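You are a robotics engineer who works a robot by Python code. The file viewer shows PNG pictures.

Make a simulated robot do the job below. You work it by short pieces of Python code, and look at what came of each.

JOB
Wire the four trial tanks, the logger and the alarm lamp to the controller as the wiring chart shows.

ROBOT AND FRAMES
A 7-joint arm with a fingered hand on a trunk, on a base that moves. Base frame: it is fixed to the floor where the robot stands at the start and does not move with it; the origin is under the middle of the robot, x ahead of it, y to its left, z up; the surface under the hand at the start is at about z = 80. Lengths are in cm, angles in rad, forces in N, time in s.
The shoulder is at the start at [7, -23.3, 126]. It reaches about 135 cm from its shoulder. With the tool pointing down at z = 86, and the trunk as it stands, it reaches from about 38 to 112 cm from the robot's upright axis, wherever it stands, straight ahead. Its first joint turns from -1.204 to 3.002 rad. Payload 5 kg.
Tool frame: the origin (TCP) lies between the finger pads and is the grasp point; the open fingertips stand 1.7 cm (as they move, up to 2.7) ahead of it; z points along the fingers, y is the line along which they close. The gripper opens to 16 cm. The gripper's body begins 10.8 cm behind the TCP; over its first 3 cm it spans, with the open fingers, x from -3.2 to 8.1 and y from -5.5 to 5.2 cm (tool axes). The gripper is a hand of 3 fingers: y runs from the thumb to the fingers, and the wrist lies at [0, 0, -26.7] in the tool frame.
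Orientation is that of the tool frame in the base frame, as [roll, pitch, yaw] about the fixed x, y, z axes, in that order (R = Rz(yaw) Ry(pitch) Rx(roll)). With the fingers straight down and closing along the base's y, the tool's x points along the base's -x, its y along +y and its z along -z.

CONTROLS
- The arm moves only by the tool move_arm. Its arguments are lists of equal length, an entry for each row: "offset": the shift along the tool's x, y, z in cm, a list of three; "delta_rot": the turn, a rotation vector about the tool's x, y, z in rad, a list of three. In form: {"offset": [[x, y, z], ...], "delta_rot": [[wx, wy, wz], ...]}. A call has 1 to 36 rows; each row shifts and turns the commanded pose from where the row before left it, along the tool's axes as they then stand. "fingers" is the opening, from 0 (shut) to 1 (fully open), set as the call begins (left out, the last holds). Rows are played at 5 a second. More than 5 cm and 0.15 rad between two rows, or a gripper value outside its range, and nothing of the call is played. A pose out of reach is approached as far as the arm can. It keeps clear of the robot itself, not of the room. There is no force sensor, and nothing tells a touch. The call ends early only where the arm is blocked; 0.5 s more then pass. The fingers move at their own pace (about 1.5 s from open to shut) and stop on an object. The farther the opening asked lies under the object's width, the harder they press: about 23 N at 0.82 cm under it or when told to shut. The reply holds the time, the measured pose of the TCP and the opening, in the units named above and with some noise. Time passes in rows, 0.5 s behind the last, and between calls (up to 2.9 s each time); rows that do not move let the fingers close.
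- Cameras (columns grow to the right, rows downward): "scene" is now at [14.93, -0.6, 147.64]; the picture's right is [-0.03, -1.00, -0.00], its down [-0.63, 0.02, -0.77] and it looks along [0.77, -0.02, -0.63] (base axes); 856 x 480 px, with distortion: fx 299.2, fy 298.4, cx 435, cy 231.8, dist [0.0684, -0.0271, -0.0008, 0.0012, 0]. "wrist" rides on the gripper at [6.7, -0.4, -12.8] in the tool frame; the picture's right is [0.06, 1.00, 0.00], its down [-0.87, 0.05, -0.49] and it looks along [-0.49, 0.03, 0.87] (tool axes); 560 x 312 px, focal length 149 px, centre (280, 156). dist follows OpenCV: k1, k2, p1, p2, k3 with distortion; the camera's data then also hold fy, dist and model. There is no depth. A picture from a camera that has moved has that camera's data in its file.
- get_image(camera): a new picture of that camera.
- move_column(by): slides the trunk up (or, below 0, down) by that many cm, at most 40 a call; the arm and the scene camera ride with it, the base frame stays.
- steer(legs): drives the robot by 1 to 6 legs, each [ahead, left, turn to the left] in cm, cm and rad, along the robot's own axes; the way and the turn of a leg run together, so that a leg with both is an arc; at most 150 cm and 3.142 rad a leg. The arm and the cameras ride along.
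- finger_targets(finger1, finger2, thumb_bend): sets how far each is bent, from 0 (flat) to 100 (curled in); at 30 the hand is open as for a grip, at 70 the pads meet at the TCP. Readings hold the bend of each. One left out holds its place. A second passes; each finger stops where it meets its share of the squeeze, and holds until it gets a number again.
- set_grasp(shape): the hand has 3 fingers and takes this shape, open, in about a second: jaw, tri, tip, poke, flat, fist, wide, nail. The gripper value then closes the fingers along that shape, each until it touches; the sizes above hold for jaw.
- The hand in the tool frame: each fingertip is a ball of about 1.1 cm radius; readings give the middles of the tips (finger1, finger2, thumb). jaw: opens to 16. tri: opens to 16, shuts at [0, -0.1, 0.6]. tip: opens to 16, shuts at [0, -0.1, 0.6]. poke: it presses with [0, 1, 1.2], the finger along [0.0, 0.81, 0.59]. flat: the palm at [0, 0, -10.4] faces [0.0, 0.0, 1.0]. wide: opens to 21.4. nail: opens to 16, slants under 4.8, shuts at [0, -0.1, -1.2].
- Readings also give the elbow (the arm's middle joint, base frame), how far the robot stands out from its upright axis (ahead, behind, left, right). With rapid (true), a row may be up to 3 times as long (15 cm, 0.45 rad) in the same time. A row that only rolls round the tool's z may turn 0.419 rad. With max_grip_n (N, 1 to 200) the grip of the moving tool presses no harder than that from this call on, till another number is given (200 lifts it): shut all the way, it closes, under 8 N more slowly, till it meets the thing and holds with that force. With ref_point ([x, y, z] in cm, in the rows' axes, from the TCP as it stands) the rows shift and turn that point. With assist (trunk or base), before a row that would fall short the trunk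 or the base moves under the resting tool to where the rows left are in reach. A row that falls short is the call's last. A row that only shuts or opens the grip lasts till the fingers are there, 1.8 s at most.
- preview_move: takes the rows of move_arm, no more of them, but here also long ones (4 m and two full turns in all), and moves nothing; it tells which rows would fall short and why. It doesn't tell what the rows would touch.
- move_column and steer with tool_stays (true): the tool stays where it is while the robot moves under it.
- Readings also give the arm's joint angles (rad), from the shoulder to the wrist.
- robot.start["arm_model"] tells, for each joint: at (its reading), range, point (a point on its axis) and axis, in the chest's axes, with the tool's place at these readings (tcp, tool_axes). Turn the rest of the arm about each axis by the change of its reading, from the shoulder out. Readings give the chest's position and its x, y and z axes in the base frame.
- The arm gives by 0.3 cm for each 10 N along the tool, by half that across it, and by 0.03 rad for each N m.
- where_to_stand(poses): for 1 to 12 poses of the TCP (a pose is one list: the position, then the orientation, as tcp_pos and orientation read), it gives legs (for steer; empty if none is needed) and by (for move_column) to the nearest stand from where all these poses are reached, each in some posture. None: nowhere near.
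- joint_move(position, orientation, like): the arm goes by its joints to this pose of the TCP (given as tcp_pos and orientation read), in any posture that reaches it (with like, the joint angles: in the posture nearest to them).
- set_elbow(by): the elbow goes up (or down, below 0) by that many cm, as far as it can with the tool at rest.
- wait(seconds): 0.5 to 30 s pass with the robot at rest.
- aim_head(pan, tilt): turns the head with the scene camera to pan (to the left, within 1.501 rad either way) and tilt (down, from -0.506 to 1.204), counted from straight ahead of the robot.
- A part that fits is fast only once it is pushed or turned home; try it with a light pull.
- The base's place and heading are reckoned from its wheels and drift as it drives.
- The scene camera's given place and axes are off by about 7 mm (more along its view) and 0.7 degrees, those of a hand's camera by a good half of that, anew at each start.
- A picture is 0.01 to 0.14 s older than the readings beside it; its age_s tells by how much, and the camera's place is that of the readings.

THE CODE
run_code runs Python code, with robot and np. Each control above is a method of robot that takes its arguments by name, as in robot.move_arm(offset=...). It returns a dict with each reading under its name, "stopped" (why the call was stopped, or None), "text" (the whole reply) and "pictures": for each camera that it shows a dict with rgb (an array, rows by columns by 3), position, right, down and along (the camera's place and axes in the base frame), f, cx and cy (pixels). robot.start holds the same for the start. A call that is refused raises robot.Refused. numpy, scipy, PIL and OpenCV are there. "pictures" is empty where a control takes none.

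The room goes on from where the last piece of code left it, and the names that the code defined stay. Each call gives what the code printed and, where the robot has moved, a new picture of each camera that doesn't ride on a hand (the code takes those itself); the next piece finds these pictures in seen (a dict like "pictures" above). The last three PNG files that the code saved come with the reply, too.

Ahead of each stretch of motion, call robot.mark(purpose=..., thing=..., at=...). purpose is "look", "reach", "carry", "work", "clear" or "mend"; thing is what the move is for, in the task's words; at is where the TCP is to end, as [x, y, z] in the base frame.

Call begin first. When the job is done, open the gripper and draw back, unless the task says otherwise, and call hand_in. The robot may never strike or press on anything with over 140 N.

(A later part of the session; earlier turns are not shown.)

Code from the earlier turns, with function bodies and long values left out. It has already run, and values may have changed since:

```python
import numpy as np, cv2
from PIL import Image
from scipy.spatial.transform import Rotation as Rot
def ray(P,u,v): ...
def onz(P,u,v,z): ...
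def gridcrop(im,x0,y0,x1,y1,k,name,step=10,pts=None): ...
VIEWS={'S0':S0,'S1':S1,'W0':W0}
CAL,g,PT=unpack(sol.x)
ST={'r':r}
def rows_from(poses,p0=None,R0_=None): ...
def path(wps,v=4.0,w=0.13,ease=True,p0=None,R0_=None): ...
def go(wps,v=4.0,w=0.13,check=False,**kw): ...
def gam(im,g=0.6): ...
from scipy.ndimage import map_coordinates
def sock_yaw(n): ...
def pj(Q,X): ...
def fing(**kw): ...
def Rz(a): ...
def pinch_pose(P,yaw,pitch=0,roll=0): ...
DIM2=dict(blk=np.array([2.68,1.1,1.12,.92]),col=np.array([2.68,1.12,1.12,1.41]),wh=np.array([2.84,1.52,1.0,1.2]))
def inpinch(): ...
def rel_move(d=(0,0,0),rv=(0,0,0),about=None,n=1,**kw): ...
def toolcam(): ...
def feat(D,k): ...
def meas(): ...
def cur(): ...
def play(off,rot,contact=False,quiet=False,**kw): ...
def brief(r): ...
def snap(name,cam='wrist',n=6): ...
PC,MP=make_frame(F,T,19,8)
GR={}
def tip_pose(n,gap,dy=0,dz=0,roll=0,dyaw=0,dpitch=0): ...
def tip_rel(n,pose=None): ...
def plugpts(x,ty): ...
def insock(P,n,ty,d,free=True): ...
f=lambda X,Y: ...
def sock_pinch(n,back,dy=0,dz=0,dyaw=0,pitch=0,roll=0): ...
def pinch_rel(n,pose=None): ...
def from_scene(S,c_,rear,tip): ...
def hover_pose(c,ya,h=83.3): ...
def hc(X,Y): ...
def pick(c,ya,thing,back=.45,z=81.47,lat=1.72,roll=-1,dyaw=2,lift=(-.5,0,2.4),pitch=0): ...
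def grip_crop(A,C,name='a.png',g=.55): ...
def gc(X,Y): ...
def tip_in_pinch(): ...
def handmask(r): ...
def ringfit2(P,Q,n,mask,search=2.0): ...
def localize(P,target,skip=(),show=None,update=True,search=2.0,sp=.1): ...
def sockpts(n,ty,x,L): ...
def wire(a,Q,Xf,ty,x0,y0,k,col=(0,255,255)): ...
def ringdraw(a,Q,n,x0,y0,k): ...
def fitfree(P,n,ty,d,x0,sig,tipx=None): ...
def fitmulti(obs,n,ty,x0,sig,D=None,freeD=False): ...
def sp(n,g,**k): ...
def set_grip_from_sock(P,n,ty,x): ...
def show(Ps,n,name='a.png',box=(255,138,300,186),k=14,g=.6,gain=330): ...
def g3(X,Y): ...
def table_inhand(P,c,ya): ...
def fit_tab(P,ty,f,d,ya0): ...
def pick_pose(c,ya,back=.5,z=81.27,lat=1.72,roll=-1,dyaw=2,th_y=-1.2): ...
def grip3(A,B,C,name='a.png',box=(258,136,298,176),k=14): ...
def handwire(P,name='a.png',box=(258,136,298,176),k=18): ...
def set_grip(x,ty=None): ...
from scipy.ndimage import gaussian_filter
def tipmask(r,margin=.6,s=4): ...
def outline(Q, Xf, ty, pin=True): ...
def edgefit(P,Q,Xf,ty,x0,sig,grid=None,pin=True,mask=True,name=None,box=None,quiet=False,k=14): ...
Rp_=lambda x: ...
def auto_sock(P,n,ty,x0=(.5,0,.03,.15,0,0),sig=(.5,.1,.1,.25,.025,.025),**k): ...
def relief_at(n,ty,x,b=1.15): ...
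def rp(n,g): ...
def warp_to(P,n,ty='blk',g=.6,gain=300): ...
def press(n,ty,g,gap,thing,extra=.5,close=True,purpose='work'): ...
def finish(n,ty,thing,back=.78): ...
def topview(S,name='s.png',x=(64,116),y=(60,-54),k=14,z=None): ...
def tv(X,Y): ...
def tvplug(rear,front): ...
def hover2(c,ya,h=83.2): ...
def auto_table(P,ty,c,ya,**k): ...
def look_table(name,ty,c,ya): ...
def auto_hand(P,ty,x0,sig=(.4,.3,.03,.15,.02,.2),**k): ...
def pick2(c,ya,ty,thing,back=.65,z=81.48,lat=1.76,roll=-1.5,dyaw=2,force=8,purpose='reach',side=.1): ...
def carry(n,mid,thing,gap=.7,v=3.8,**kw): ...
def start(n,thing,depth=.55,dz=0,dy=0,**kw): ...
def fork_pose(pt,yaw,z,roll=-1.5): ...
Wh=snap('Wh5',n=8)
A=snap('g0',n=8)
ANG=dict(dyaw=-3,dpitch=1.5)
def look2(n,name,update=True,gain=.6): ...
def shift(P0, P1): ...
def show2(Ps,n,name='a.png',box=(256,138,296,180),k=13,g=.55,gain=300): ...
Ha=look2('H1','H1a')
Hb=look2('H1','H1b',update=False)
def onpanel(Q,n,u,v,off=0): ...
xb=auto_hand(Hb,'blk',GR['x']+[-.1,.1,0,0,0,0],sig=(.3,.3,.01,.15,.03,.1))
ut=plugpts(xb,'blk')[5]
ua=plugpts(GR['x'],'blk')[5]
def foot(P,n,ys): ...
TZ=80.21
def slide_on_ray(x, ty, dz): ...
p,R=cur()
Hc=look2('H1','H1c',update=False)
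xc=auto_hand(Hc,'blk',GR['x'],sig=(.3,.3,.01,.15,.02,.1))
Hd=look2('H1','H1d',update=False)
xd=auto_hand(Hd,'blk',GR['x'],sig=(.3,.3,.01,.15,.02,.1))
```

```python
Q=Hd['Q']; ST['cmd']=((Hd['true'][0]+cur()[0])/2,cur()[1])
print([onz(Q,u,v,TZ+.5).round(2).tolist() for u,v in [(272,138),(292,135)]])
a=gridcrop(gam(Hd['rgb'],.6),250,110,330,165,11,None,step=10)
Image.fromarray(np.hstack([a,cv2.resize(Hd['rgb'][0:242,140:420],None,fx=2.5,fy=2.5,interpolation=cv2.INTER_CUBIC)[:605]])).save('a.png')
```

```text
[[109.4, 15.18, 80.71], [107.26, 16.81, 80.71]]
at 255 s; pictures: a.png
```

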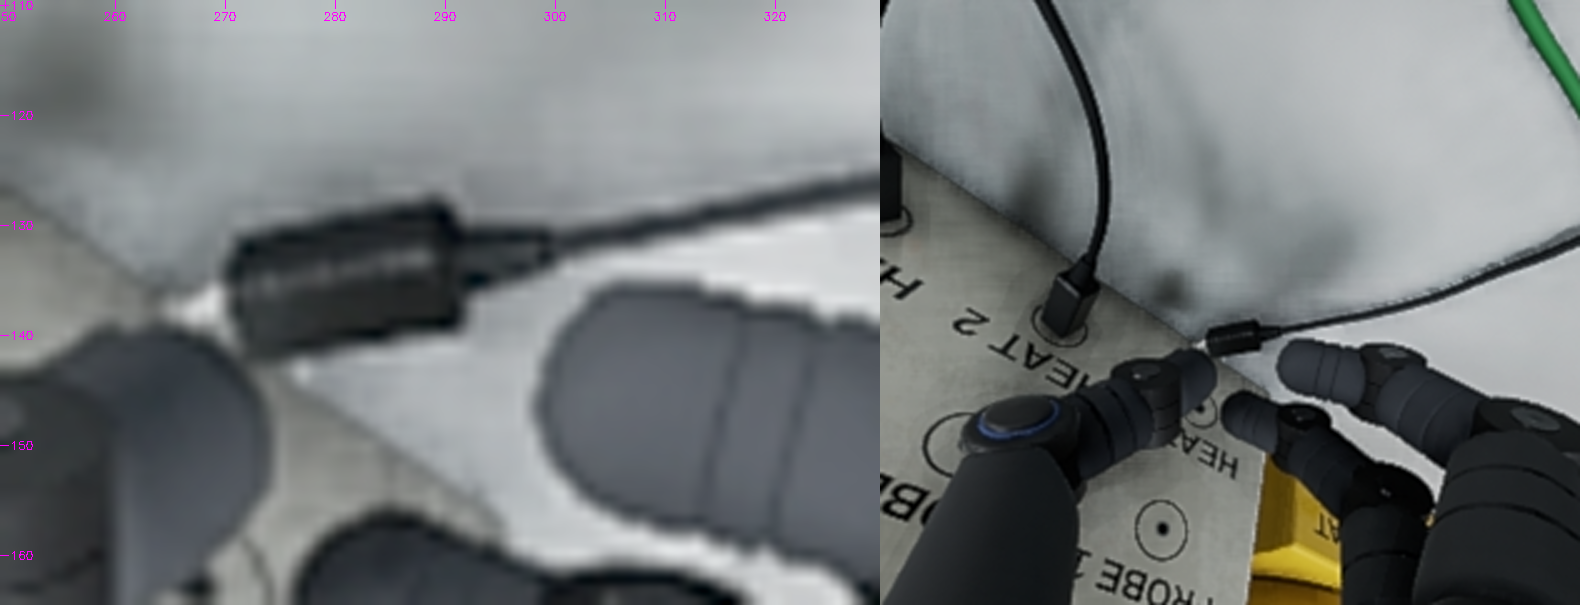

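```python
c0,ya0=auto_table(Hd,'blk',np.array([108.35,16.0,0]),-37)
hp=pick_pose(c0,ya0,back=.7,z=82.7,lat=2.05,roll=-1.5,dyaw=1,th_y=-1.38); robot.mark(purpose='mend',thing='third black lead: dropped left plug',at=hp[0].round(1).tolist())
fing(finger2=66,thumb_bend=69.5)
p,R=cur(); go([((p+hp[0])/2+[-.5,0,.3],pinch_pose([0,0,0],-13,0,-1)[1]),hp],v=1.3,w=.125)
Wh=snap('Wh6',n=8); pose=localize(Wh,'H1',update=False); ST['cmd']=((pose[0]+cur()[0])/2,cur()[1]); Wh['cmd']=pose
c,ya=auto_table(Wh,'blk',c0,ya0)
Image.fromarray(np.hstack([Wh['fitim'],cv2.resize(Wh['rgb'][0:235,140:420],None,fx=2.5,fy=2.5,interpolation=cv2.INTER_CUBIC)[:588]])).save('a.png')
```

```text
edges 69/78 rms 0.28 plug [108.09  15.83] yaw -35.3 sd [0.023 0.015 0.012]
t 255.4 bend [66.0, 67.0, 69.0] tips [[1.54, 2.74, -1.17], [-1.52, 1.84, 0.58], [0.02, -1.41, 0.42]] d 3.60 
t 257.4 meas-cmd [-0.1  -0.09  0.18] [-0.2  0.2 -0.1] tcp [106.46  15.94  83.07] tips [[1.54, 2.74, -1.17], [-1.52, 1.84, 0.58], [0.02, -1.41, 0.42]] w 3.33 
rings P1 1.00(0.2,-0.0) P3 0.80(-0.2,0.1) P4 0.94(0.1,-0.0) H1 1.00(-0.2,0.0) H4 0.97(-0.2,-0.0) YP 1.00(0.0,0.2) | seen-cmd [ 0.    0.03 -0.01] [-0.1  0.1 -0.1]
edges 55/70 rms 0.27 plug [108.27  15.82] yaw -34.1 sd [0.033 0.024 0.014]
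at 257 s; pictures: scene, a.png
```

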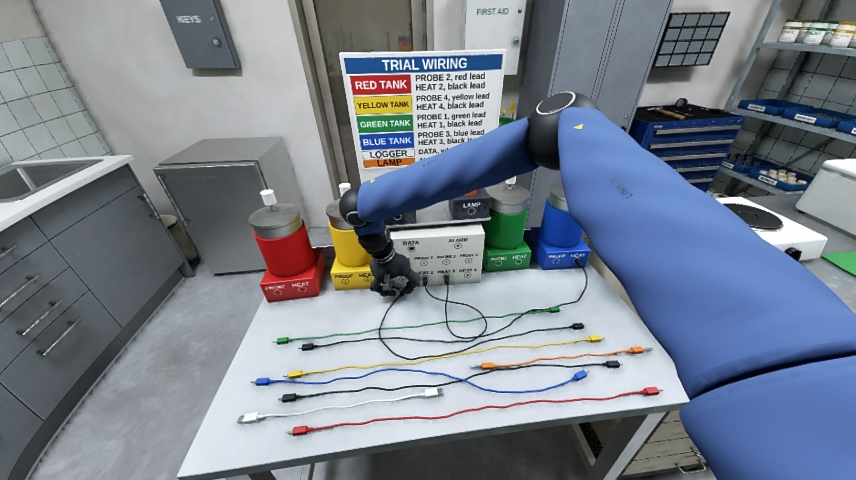

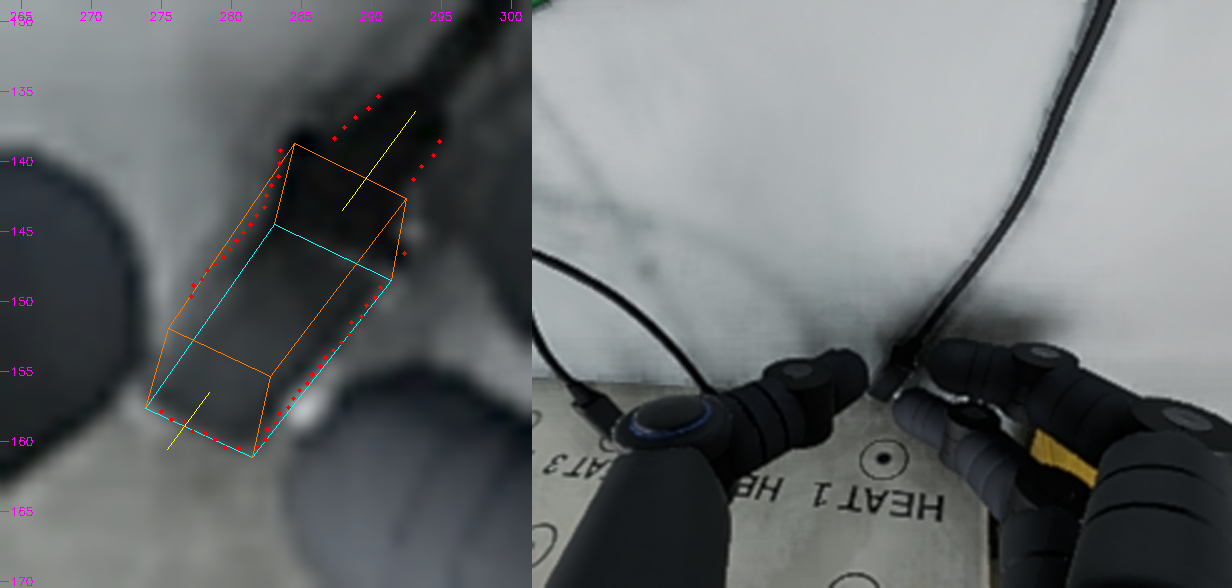

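```python
def grasp(c,ya,ty,thing,back=.7,z=81.46,lat=1.74,roll=-1.5,dyaw=0,force=10,purpose='reach',side=.08,ring=None):
    tg=pick_pose(c,ya,th_y=-1.38,back=back,z=z,lat=lat,roll=roll,dyaw=dyaw); l=Rz(ya)[:,1]
    robot.mark(purpose=purpose,thing=thing,at=tg[0].round(1).tolist())
    w=[(tg[0]-side*l+[0,0,1.0],tg[1])] if cur()[0][2]-tg[0][2]>1.4 else []
    go(w+[(tg[0]-side*.5*l+[0,0,.3],tg[1]),tg+(.3,)],v=.9,w=.08,contact=True,max_grip_n=force)
    pm,Rm=meas(); print('tips z',(pm+np.array(ST['r']['fingertips'])@Rm.T)[:,2])
    A=snap('g0'); dd=lambda:np.linalg.norm(np.diff(np.array(ST['r']['fingertips'])[1:],axis=0))
    fing(finger2=75)
    if dd()>DIM2[ty][1]+2.33:
        print('finger stuck'); rel_move([0,0,.12],contact=True); fing(finger2=75)
    B=snap('g1'); p,R=cur(); zs=[p[2],meas()[0][2]-.05,meas()[0][2]-.05]
    if ring:
        pose=localize(B,ring,update=False)
        if 'ob' in B: zs+=[pose[0][2]]*4
    zp=TZ+DIM2[ty][2]/2-(np.mean(zs)+(R@PC)[2]); print('hand z',np.round(zs,2),'plug z in pinch %.2f'%zp)
    return A,B,zp,dd()<DIM2[ty][1]+2.33
def lift(ya,thing,h=2.7,back=.2,turn=0):
    a=Rz(ya)[:,0]; robot.mark(purpose='carry',thing=thing,at=(cur()[0]+[0,0,h]-back*h*a).round(1).tolist())
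    p,R=cur(); zs=np.array([.15,.41,.74,1])*h if turn<12 else np.array([.12,.33,.58,.8,1])*h
    off,rot=rows_from([(p-back*z*a+[0,0,z],Rz(turn*z/h)@R) for z in zs],p,R); r=play(off,rot); brief(r); return snap('g2',n=8)
A,B,zp,ok=grasp(c,ya,'blk','third black lead: dropped left plug',purpose='mend',ring='H1',side=.03)
C=B
if ok:
    C=lift(-20,'third black lead to controller HEAT 1',h=3.1,back=.45,turn=26); localize(C,'H1',update=False)
    x=auto_hand(C,'blk',[.7,-.12,zp-.02,-.05,0,.15],sig=(.4,.3,.01,.15,.008,.2)); Image.fromarray(C['fitim']).save('b.png')
grip3(A,B,C)
```

```text
t 258.5 meas-cmd [ 0.15 -0.   -0.06] [-0.2  0.1 -0.2] tcp [106.88  16.21  81.73] tips [[1.54, 2.74, -1.17], [-1.52, 1.84, 0.58], [0.02, -1.41, 0.42]] w 3.33 
tips z [81.9   81.278 81.49 ]
t 259.5 bend [66.0, 69.0, 70.0] tips [[1.54, 2.74, -1.17], [-1.56, 1.44, 0.44], [-0.03, -1.4, 0.57]] d 3.23 
rings P1 0.62(0.3,-0.6) P3 1.00(0.0,0.1) P4 0.92(0.0,-0.0) H1 0.96(-0.1,0.1) H4 0.98(-0.5,-0.0) YP 1.00(0.4,0.5) | seen-cmd [0.14 0.02 0.05] [-0.2  0.1 -0.2]
hand z [81.73 81.67 81.67 81.77 81.77 81.77 81.77] plug z in pinch -0.69
t 261.5 meas-cmd [-0.04 -0.05 -0.02] [ 0.1 -0.1 -0. ] tcp [105.55  16.66  84.82] tips [[1.54, 2.74, -1.17], [-1.52, 1.51, 0.52], [-0.05, -1.28, 0.55]] w 3.22 
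t 261.5 bend [66.0, 69.0, 70.0] tips [[1.54, 2.74, -1.17], [-1.52, 1.51, 0.52], [-0.05, -1.28, 0.55]] d 3.15 
rings P1 1.00(-0.1,0.0) P3 1.00(0.1,-0.1) H1 0.44(0.2,0.0) H4 1.00(-0.1,0.0) | seen-cmd [ 0.01 -0.   -0.05] [ 0.   0.1 -0.1]
edges 35/70 rms 0.21 in hand [ 0.68  0.08 -0.71] [-4.7  0.1  6.8] sd [0.04 0.02 0.01] [0.8 0.5 3. ]
at 262 s; pictures: scene, b.png, a.png
```

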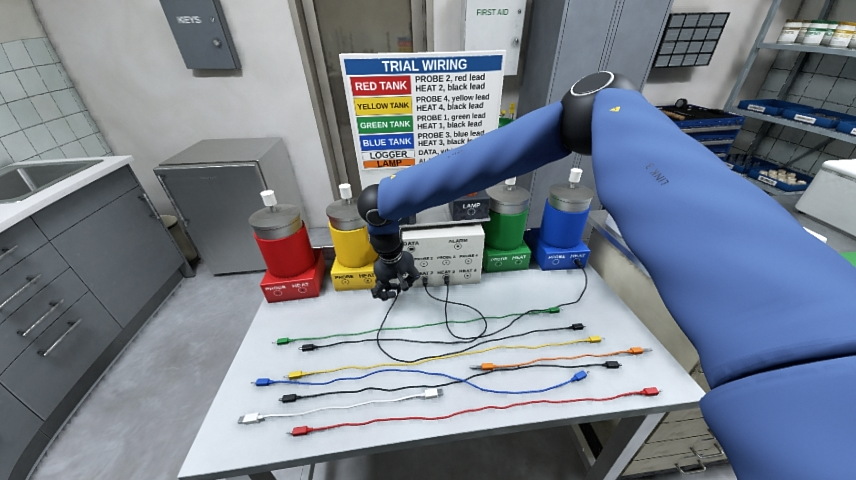

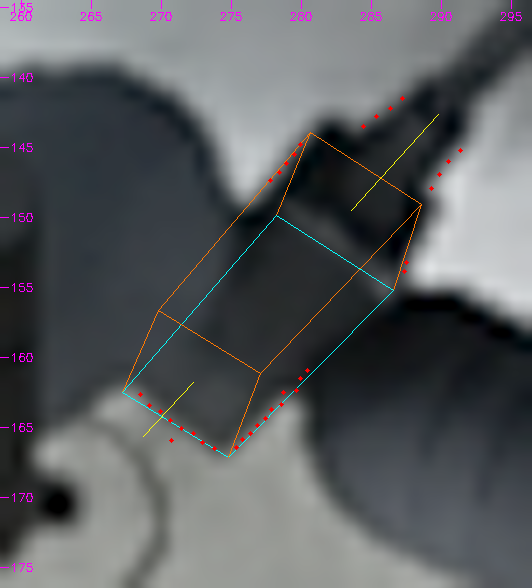

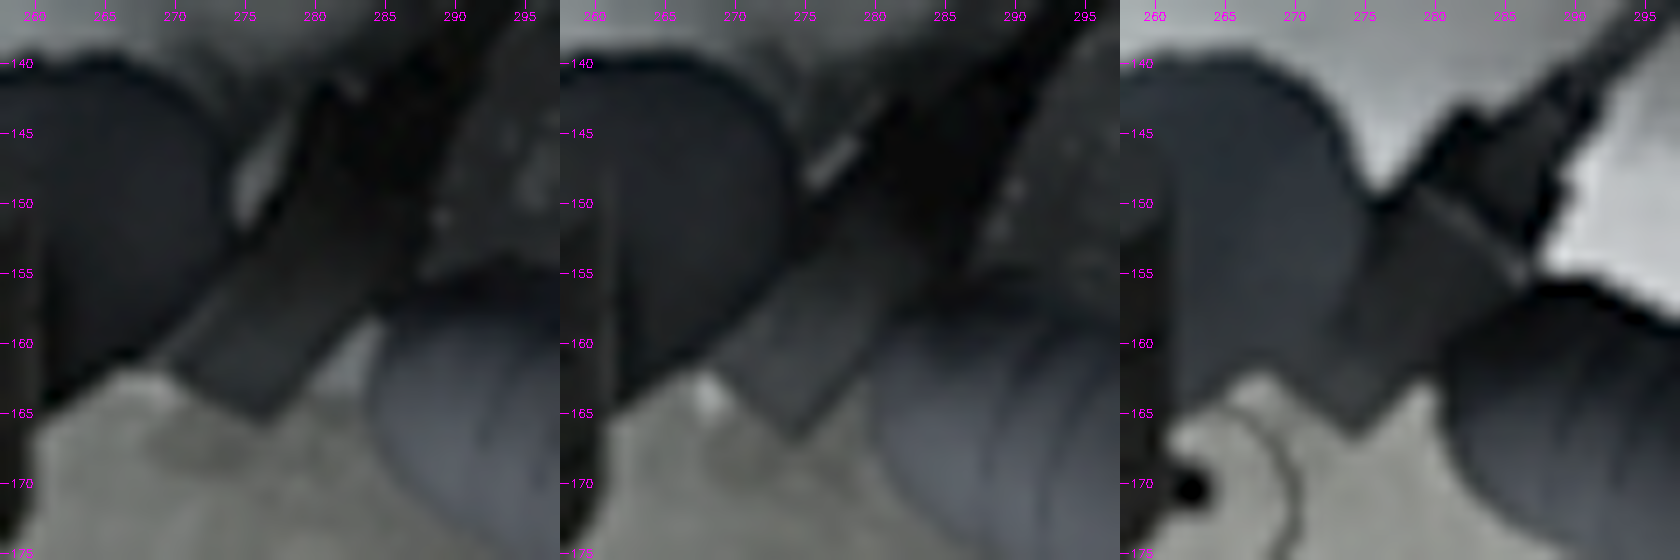

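```python
set_grip(x,'blk'); C0=C
def seen_step(n,name,gain=.4,upd=True):
    P=snap(name,n=6); pose=localize(P,n,update=False); p0,R0_=cur()
    if upd: ST['cmd']=(p0+gain*(pose[0]-p0),Rot.from_matrix([R0_,pose[1]]).mean([1-gain,gain]).as_matrix()); ST['var']=[.02**2,.001**2]
    P['tip']=tip_rel(n,pose)[0]; return P
import io,contextlib
def quiet(f,*a,**k):
    with contextlib.redirect_stdout(io.StringIO()): return f(*a,**k)
def feel(n,thing,ref,gaps=(.3,.12,-.06,-.24,-.42),thr=.62,dz=0,dy=0,purpose='work',**kw):
    robot.mark(purpose=purpose,thing=thing,at=tip_pose(n,gaps[-1],**kw)[0].round(1).tolist()); Ps=[ref]
    for gp in gaps:
        off,rot=path([tip_pose(n,gp,dz=dz,dy=dy,**kw)],v=.3,ease=False); play(off,rot,contact=True,quiet=True)
        P=quiet(seen_step,n,n+'f%d'%len(Ps),upd=False); d=quiet(shift,ref,P); e=P['true'][0]-cur()[0]; Ps.append(P)
        print('gap %.2f tip seen'%gp,P['tip'],'err',e.round(2),'shift',d.round(1),'thumb',ST['r']['fingertips'][2][1])
        if np.linalg.norm(d)>thr: print('held back'); break
        p,R=cur(); ST['cmd']=(p+.35*e,R)
    show2([Ps[0]]+Ps[1:][-3:],n,box=(258,139,294,177),k=11); return Ps
robot.mark(purpose='carry',thing='third black lead to controller HEAT 1',at=tip_pose('H1',.55)[0].round(1).tolist())
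go([tip_pose('H1',1.1),tip_pose('H1',.6)+(.6,)],v=1.2,w=.11)
Ha=seen_step('H1','H1a',gain=.6); shift(C0,Ha)
x=auto_hand(Ha,'blk',GR['x'],sig=(.2,.2,.005,.1,.005,.1)); xm=(x+GR['x'])/2; set_grip(xm)
Fs=feel('H1','third black lead into HEAT 1',Ha)
```

```text
tip in pinch [ 2.87 -0.1  -0.71]
t 262.6 meas-cmd [ 0.05 -0.04 -0.07] [-0.2 -0.1  0.3] tcp [106.01  15.39  84.98] tips [[1.54, 2.74, -1.17], [-1.52, 1.51, 0.52], [-0.05, -1.28, 0.55]] w 3.22 
rings P1 1.00(-0.0,0.0) P3 1.00(0.1,-0.1) H1 0.41(0.0,0.2) H4 1.00(-0.1,0.1) | seen-cmd [ 0.11  0.09 -0.03] [-0.2 -0.1  0. ]
plug shift px [ 0.25  -0.125] match 0.96
edges 35/70 rms 0.23 in hand [ 0.68  0.08 -0.71] [-5.   0.1  6.6] sd [0.04 0.02 0.  ] [0.7 0.3 2.8]
tip in pinch [ 2.87 -0.11 -0.71]
gap 0.30 tip seen [-0.25 -0.08  0.05] err [ 0.04 -0.06  0.04] shift [0. 0.] thumb -1.28
gap 0.12 tip seen [-0.15 -0.04  0.05] err [-0.04 -0.02  0.05] shift [0. 0.] thumb -1.28
gap -0.06 tip seen [-0.    0.   -0.05] err [-0.06  0.02 -0.05] shift [ 0.1 -0.1] thumb -1.28
gap -0.24 tip seen [ 0.26  0.02 -0.07] err [ 0.02  0.03 -0.07] shift [-4.  -4.8] thumb -1.1
held back
at 265 s; pictures: scene, a.png
```

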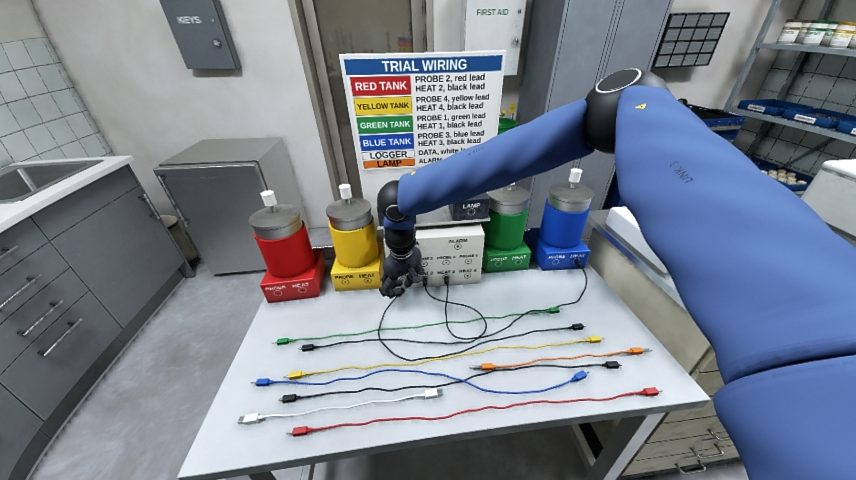

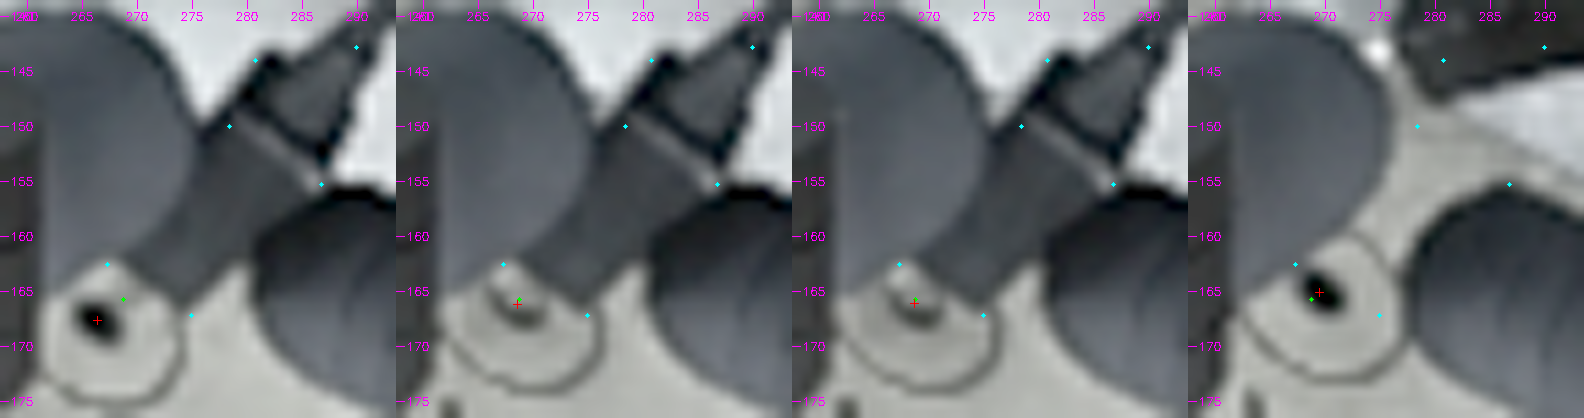

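```python
Hd=Fs[-1]; Q=Hd['Q']; pts=np.array([onz(Q,u,v,TZ+.5) for u,v in [(278,142.5),(297,138)]]); print(pts.round(2))
Hd['cmd']=Hd['true']; d=pts[0]-pts[1]
c0,ya0=auto_table(Hd,'blk',pts.mean(0),np.degrees(np.arctan2(d[1],d[0])))
Image.fromarray(np.hstack([Hd['fitim'],cv2.resize(Hd['rgb'][0:235,140:420],None,fx=2.5,fy=2.5,interpolation=cv2.INTER_CUBIC)[:588]])).save('a.png')
```

```text
[[109.29  15.84  80.71]
 [107.25  17.46  80.71]]
edges 56/78 rms 0.26 plug [108.26  16.62] yaw -37.6 sd [0.03  0.019 0.015]
at 265 s; pictures: a.png
```

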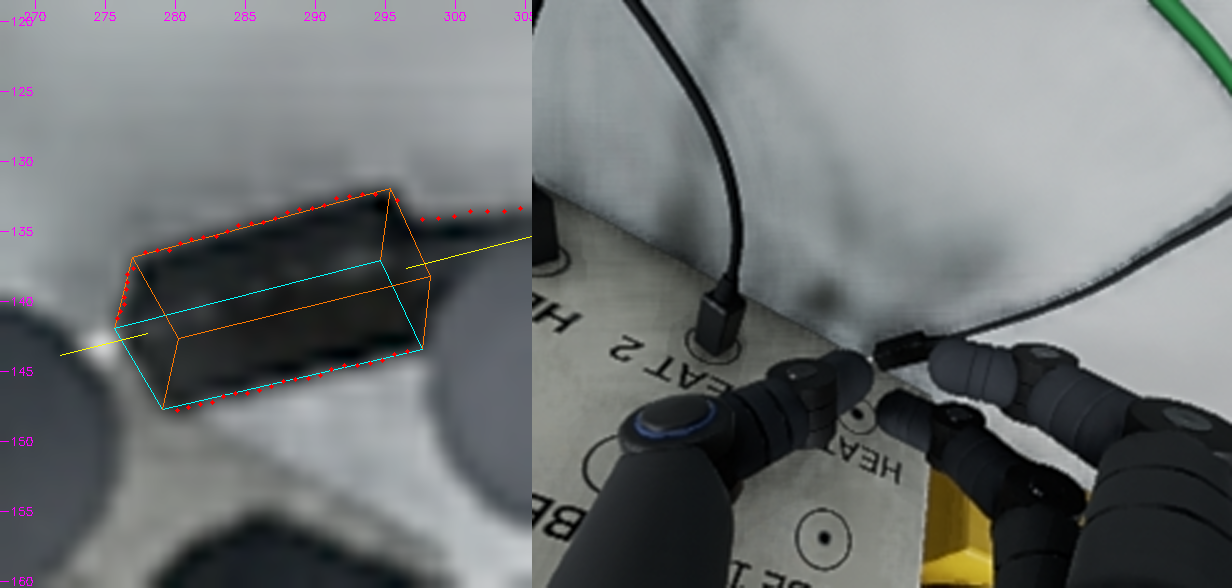

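```python
hp=pick_pose(c0,ya0,back=.35,z=82.7,lat=2.0,roll=-1.5,dyaw=4,th_y=-1.38); robot.mark(purpose='mend',thing='third black lead: dropped left plug',at=hp[0].round(1).tolist())
fing(finger2=66.3,thumb_bend=69.5)
p,R=cur(); go([((p+hp[0])/2+[-.3,0,.3],pinch_pose([0,0,0],-15,0,-1)[1]),hp],v=1.3,w=.125)
Wh=snap('Wh7',n=8); pose=localize(Wh,'H1',update=False); ST['cmd']=((pose[0]+cur()[0])/2,cur()[1]); Wh['cmd']=pose
c,ya=auto_table(Wh,'blk',c0,ya0); c=(c+c0)/2; ya=(ya+ya0)/2
A,B,zp,ok=grasp(c,ya,'blk','third black lead: dropped left plug',purpose='mend',ring='H1',side=.03,back=.2,dyaw=3,force=8,lat=1.76)
C=B
if ok:
    C=lift(-20,'third black lead: seat the plug in the fingers',h=4.2,back=.33,turn=30); localize(C,'H1',update=False)
    x=auto_hand(C,'blk',[.3,-.1,zp-.02,-.1,0,.15],sig=(.4,.3,.01,.15,.008,.2)); Image.fromarray(C['fitim']).save('b.png')
grip3(A,B,C)
```

```text
t 266.2 bend [66.0, 66.0, 69.0] tips [[1.54, 2.74, -1.17], [-1.48, 1.84, 0.71], [0.05, -1.39, 0.61]] d 3.58 
t 267.8 meas-cmd [ 0.    0.01 -0.09] [ 0.3  0.1 -0. ] tcp [106.92  16.68  82.92] tips [[1.54, 2.74, -1.17], [-1.48, 1.84, 0.71], [0.05, -1.39, 0.61]] w 3.33 
rings P1 1.00(0.1,0.0) P3 1.00(0.0,-0.0) P4 0.97(0.1,-0.1) H1 1.00(-0.2,0.0) H4 0.92(-0.3,0.1) YP 1.00(0.5,0.2) | seen-cmd [0.05 0.06 0.01] [ 0.2  0.  -0.1]
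edges 56/70 rms 0.30 plug [108.33  16.72] yaw -33.4 sd [0.033 0.024 0.014]
t 268.7 meas-cmd [-0.13 -0.07  0.05] [-0.2  0.2 -0.1] tcp [107.24  16.79  81.73] tips [[1.54, 2.74, -1.17], [-1.57, 1.79, 0.65], [0.05, -1.39, 0.61]] w 3.33 
tips z [82.01  81.341 81.41 ]
t 269.9 bend [66.0, 69.0, 69.0] tips [[1.54, 2.74, -1.17], [-1.53, 1.28, 0.48], [0.05, -1.39, 0.61]] d 3.11 
rings P1 0.67(0.1,-0.5) P3 1.00(0.0,0.0) P4 0.97(0.0,-0.0) H1 0.98(-0.0,0.1) H4 0.99(-0.3,-0.0) YP 1.00(1.0,0.5) | seen-cmd [-0.03 -0.04 -0.01] [-0.2  0.1 -0.1]
hand z [81.73 81.72 81.72 81.72 81.72 81.72 81.72] plug z in pinch -0.68
t 271.6 meas-cmd [-0.08 -0.07  0.09] [0.1 0.2 0.1] tcp [105.89  17.22  85.98] tips [[1.54, 2.74, -1.17], [-1.45, 1.38, 0.55], [-0.06, -1.35, 0.49]] w 3.22 
t 271.6 bend [66.0, 69.0, 69.0] tips [[1.54, 2.74, -1.17], [-1.45, 1.38, 0.55], [-0.06, -1.35, 0.49]] d 3.06 
rings P1 0.62(-0.0,0.3) P3 1.00(0.1,-0.1) H4 1.00(-0.1,0.0) | seen-cmd [-0.03  0.05 -0.05] [-0.   0.  -0.1]
edges 32/70 rms 0.20 in hand [ 0.41  0.02 -0.7 ] [-7.3  0.1  3.6] sd [0.04 0.02 0.01] [0.7 0.5 3.3]
at 272 s; pictures: scene, b.png, a.png
```

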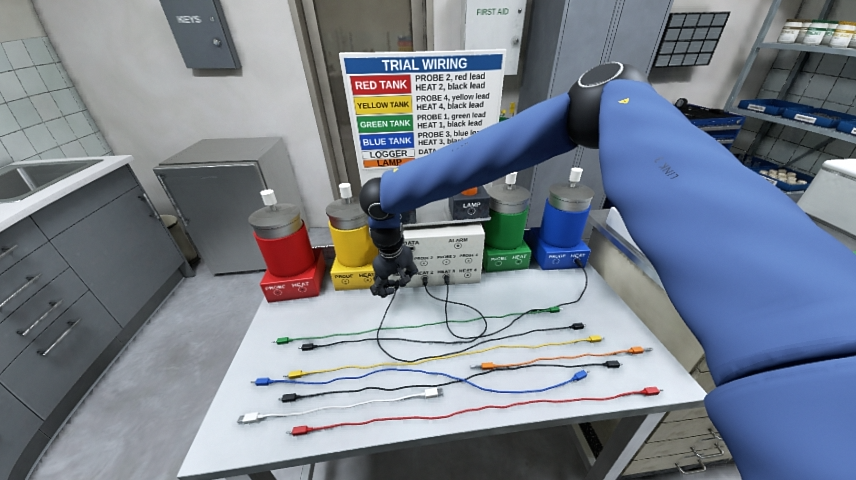

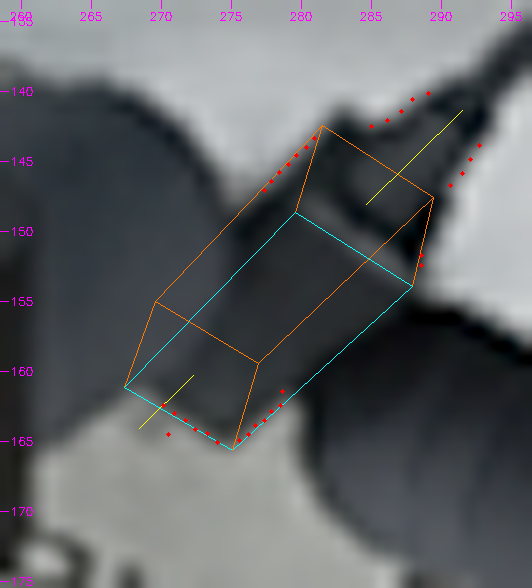

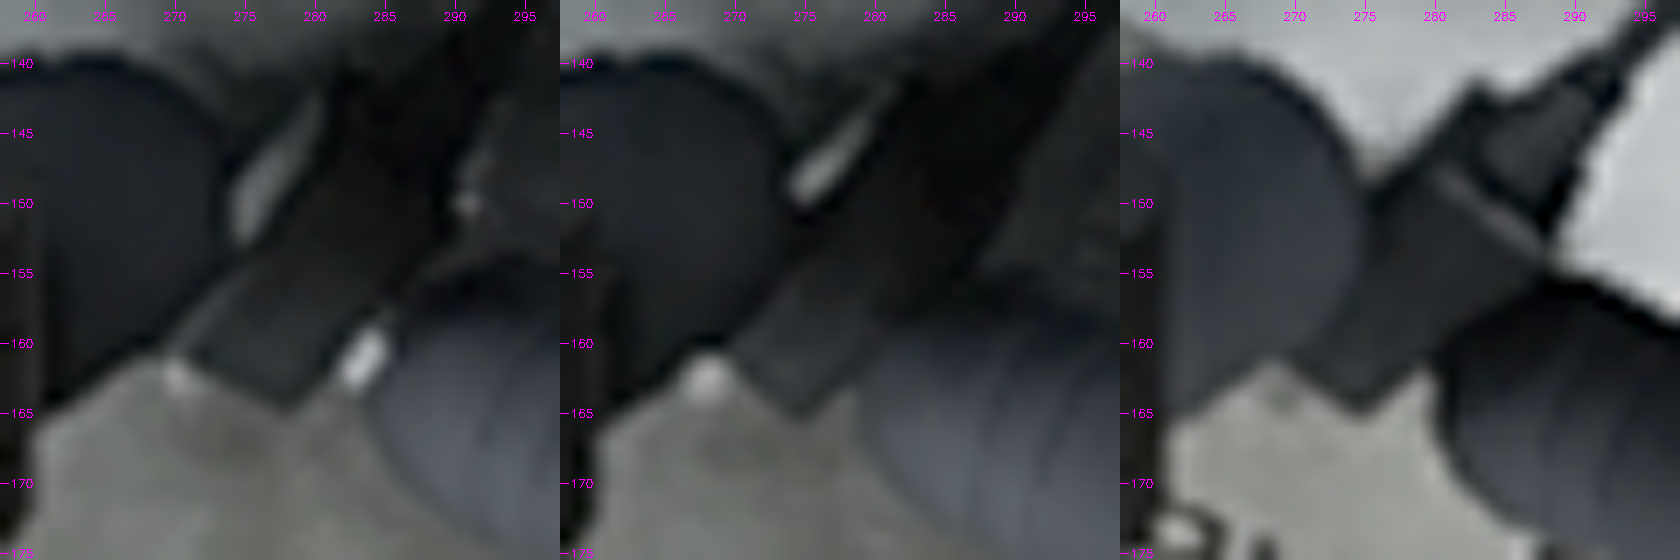

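```python
set_grip(x,'blk'); C0=C
AV=dict(roll=7,dy=-.2)
robot.mark(purpose='mend',thing='third black lead: seat the plug deeper in the fingers',at=tip_pose('H2',.15,dz=1.0,**AV)[0].round(1).tolist())
go([tip_pose('H2',1.1,dz=1.9,roll=4,dy=3.5),tip_pose('H2',.5,dz=1.7,**AV),tip_pose('H2',.2,dz=1.35,**AV)+(.5,)],v=2,w=.1)
Av=seen_step('H2','Av',gain=.7); shift(C0,Av); print(Av['tip'])
a=gridcrop(gam(Av['rgb'],.55),250,130,305,180,14,None,step=5); wire(a,Av['Q'],lambda L:sockpts('H2','blk',(0,0,0,.23,0,0),L),'blk',250,130,14)
Image.fromarray(np.hstack([gridcrop(gam(Av['rgb'],.55),250,130,305,180,14,None,step=5),a])).save('a.png')
```

```text
tip in pinch [ 2.59 -0.26 -0.7 ]
t 273.4 meas-cmd [-0.04 -0.15 -0.13] [-0.2 -0.3  0. ] tcp [106.31   7.98  86.2 ] tips [[1.54, 2.74, -1.17], [-1.45, 1.38, 0.55], [-0.06, -1.35, 0.49]] w 3.22 
rings P1 0.64(-0.2,-0.0) P2 0.96(0.1,0.1) P4 1.00(0.1,-0.1) H4 1.00(-0.5,0.0) | seen-cmd [-0.04  0.02  0.01] [-0.1 -0.  -0.1]
plug shift px [0.125 0.125] match 0.89
[-0.25 -0.27  1.29]
at 273 s; pictures: scene, a.png
```

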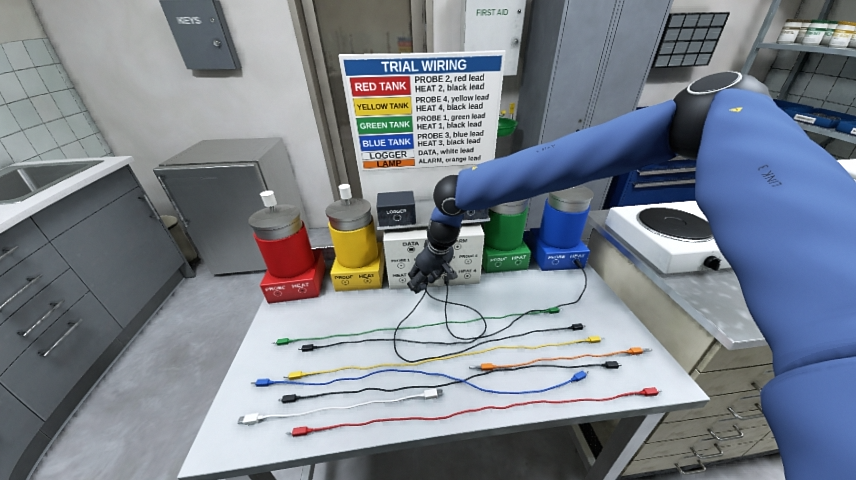

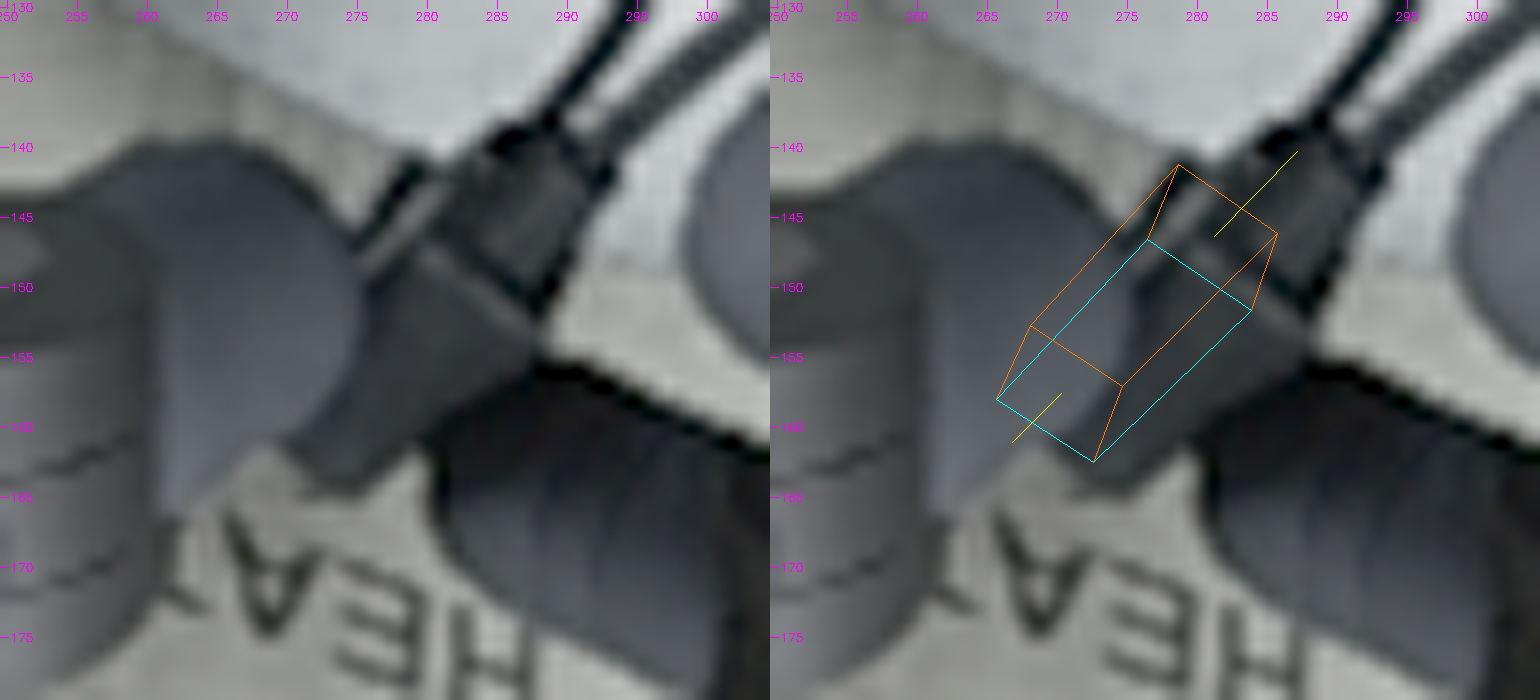

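```python
go([tip_pose('H2',.13,dz=1.02,roll=7,dy=-.19),tip_pose('H2',.13,dz=.33,roll=7,dy=-.08)],v=.3,contact=True)
Aw=seen_step('H2','Aw',upd=False); print(Aw['tip'],inpinch().tolist())
Image.fromarray(np.hstack([gridcrop(gam(P['rgb'],.55),255,132,300,180,15,None,step=5) for P in (Av,Aw)])).save('a.png')
```

```text
t 274.7 meas-cmd [0.15 0.02 0.25] [-0.1 -0.3  0. ] tcp [106.41   8.18  85.25] tips [[1.54, 2.74, -1.17], [-1.47, 1.09, 0.36], [-0.03, -1.73, 0.54]] w 3.53 
rings P1 0.62(-0.2,-0.1) P2 0.95(0.1,0.2) P4 0.67(0.3,-0.6) H4 1.00(-0.8,0.0) | seen-cmd [0.06 0.08 0.19] [-0.1 -0.  -0.1]
[-0.07 -0.    0.52] [[-3.54, 1.55, 0.61], [0.19, 1.22, 0.29], [0.05, -1.94, 0.05]]
at 275 s; pictures: scene, a.png
```

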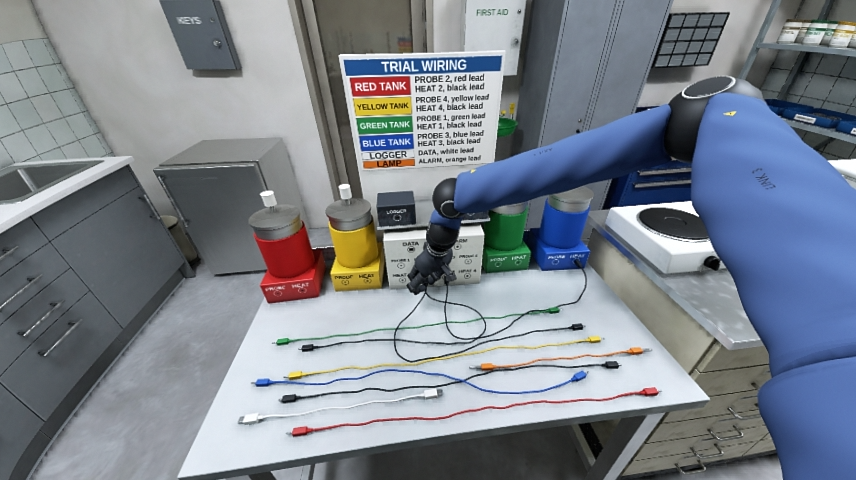

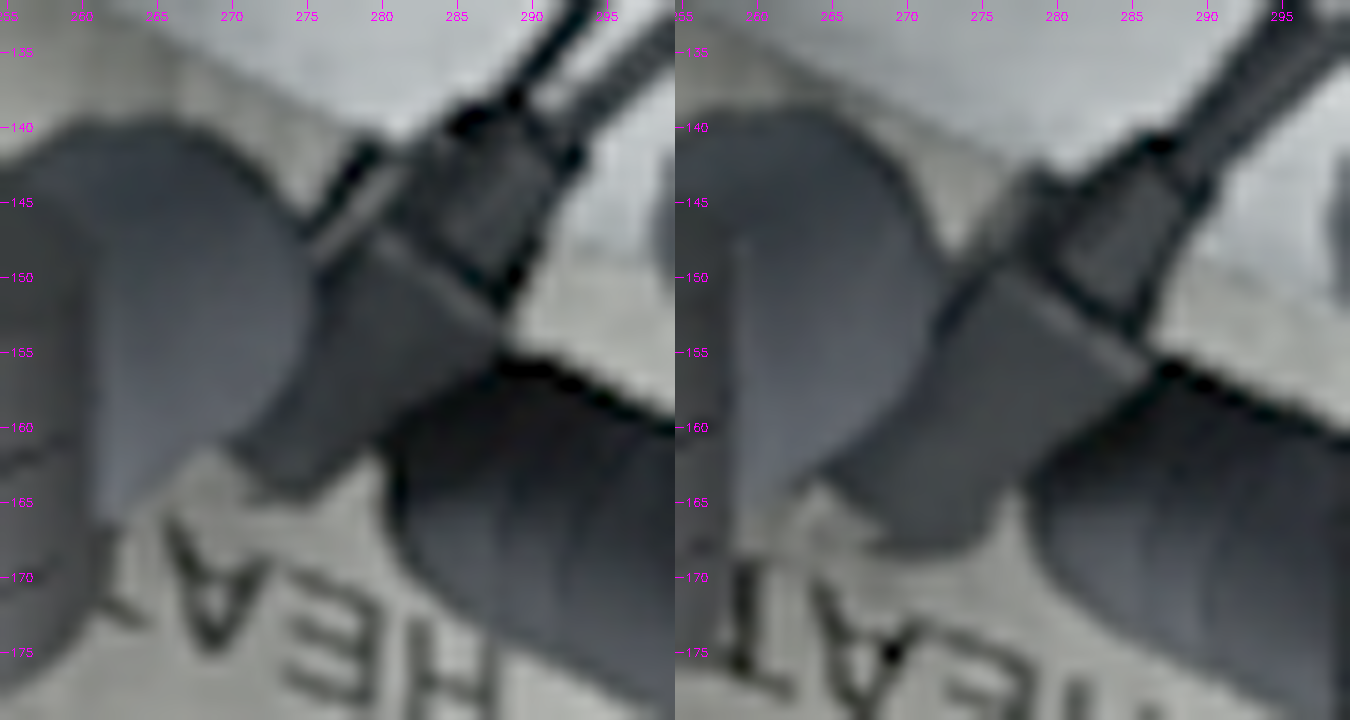

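```python
go([tip_pose('H2',.15,dz=.08,roll=7,dy=-.05)],v=.3,contact=True)
Ax=seen_step('H2','Ax',upd=False); print(Ax['tip'],inpinch().tolist())
zp=-.70+(1.02-Ax['tip'][2]); print('z in pinch',zp)
xs=auto_hand(Ax,'blk',[.45,-.3,zp,-.1,0,.08],sig=(.3,.3,.01,.15,.02,.2)); set_grip(xs)
robot.mark(purpose='carry',thing='third black lead to controller HEAT 1',at=tip_pose('H1',.8)[0].round(1).tolist())
p,R=cur(); go([(p+[-.25,0,1.1],R,1.0),tip_pose('H1',1.6,dy=-3.2,dz=2.2,roll=3),tip_pose('H1',1.4,dy=-.4,dz=.5),tip_pose('H1',.8)+(.8,)],v=2,w=.1,max_grip_n=18)
Ha=seen_step('H1','H1a',gain=.6); print(inpinch().tolist())
x=auto_hand(Ha,'blk',GR['x'],sig=(.3,.3,.02,.15,.03,.2))
Image.fromarray(np.hstack([Ax['fitim'],gridcrop(gam(Ha['rgb'],.55),258,136,296,178,14,None,step=5),Ha['fitim']])).save('a.png')
```

```text
t 275.5 meas-cmd [-0.03 -0.01  0.13] [-0.1 -0.4 -0. ] tcp [106.39   8.22  85.  ] tips [[1.54, 2.74, -1.17], [-1.48, 1.26, 0.42], [0.01, -1.4, 0.46]] w 3.31 
rings P1 0.60(-0.1,-0.1) P2 0.95(0.1,0.3) P4 0.60(0.4,-0.8) H4 1.00(-1.0,0.0) | seen-cmd [-0.02  0.04  0.21] [-0.  -0.  -0.1]
[-0.17 -0.01  0.29] [[-3.54, 1.55, 0.61], [0.15, 1.38, 0.21], [-0.14, -1.65, 0.07]]
z in pinch 0.030000000000000027
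edges 32/71 rms 0.29 in hand [ 0.38 -0.11  0.03] [-5.4 -0.1  9.2] sd [0.04 0.02 0.01] [1.  1.1 3.9]
tip in pinch [ 2.56 -0.32  0.03]
t 277.5 meas-cmd [ 0.07 -0.03  0.11] [-0.  -0.2 -0.1] tcp [106.12  15.58  84.3 ] tips [[1.54, 2.74, -1.17], [-1.52, 1.33, 0.5], [0.03, -1.39, 0.45]] w 3.33 
rings P1 1.00(-0.0,0.1) P3 1.00(0.2,-0.2) H1 0.45(0.1,0.3) H4 1.00(-0.2,0.0) | seen-cmd [ 0.01  0.05 -0.01] [-0.1  0.  -0.3]
[[-3.54, 1.55, 0.61], [0.19, 1.46, 0.14], [-0.16, -1.65, 0.07]]
edges 30/71 rms 0.24 in hand [ 0.22 -0.22  0.03] [-6.9  1.  -2.7] sd [0.05 0.02 0.02] [1.1 1.8 5.8]
at 278 s; pictures: scene, a.png
```

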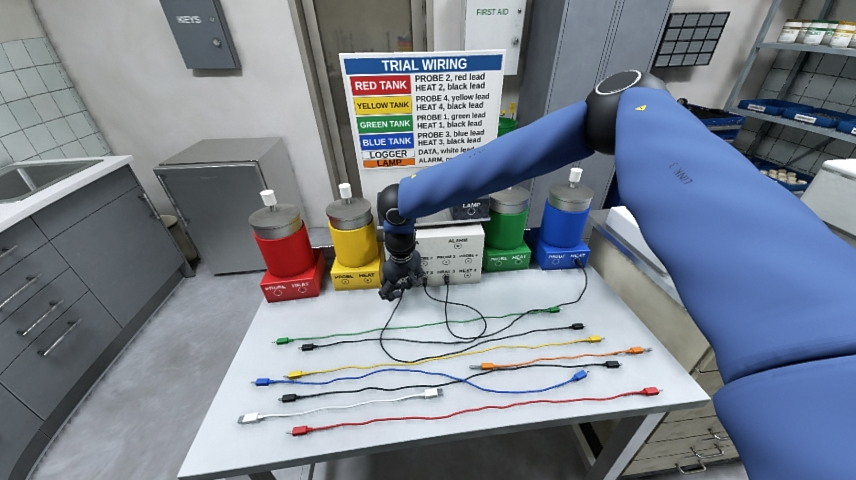

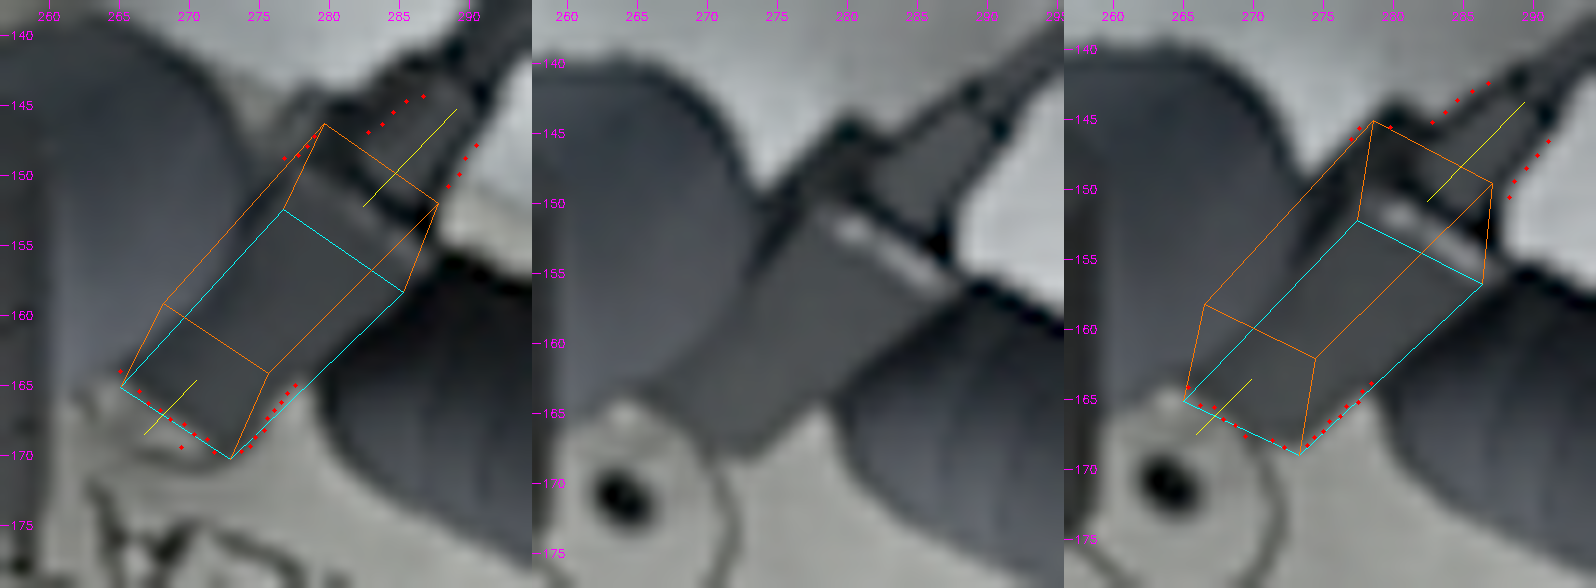

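```python
DIM2['blk']=np.array([2.66,1.08,1.0,.92])
x=auto_hand(Ha,'blk',[.3,-.2,-.1,-.12,.03,0],sig=(.3,.3,.01,.15,.02,.1)); set_grip(x)
Fs=feel('H1','third black lead into HEAT 1',Ha,gaps=(.2,-.05,-.3),thr=.8)
```

```text
edges 33/74 rms 0.22 in hand [ 0.29 -0.18 -0.1 ] [-7.6  2.2 -2.3] sd [0.04 0.02 0.01] [0.8 1.2 3.8]
tip in pinch [ 2.51 -0.48 -0.01]
gap 0.20 tip seen [-0.12  0.04  0.06] err [0.08 0.03 0.06] shift [0. 0.] thumb -1.39
gap -0.05 tip seen [ 0.06  0.08 -0.01] err [ 0.01  0.08 -0.01] shift [-0.1 -0.1] thumb -1.39
gap -0.30 tip seen [ 0.25  0.03 -0.07] err [-0.05  0.04 -0.06] shift [ 0.  -0.4] thumb -1.4
at 280 s; pictures: scene, a.png
```

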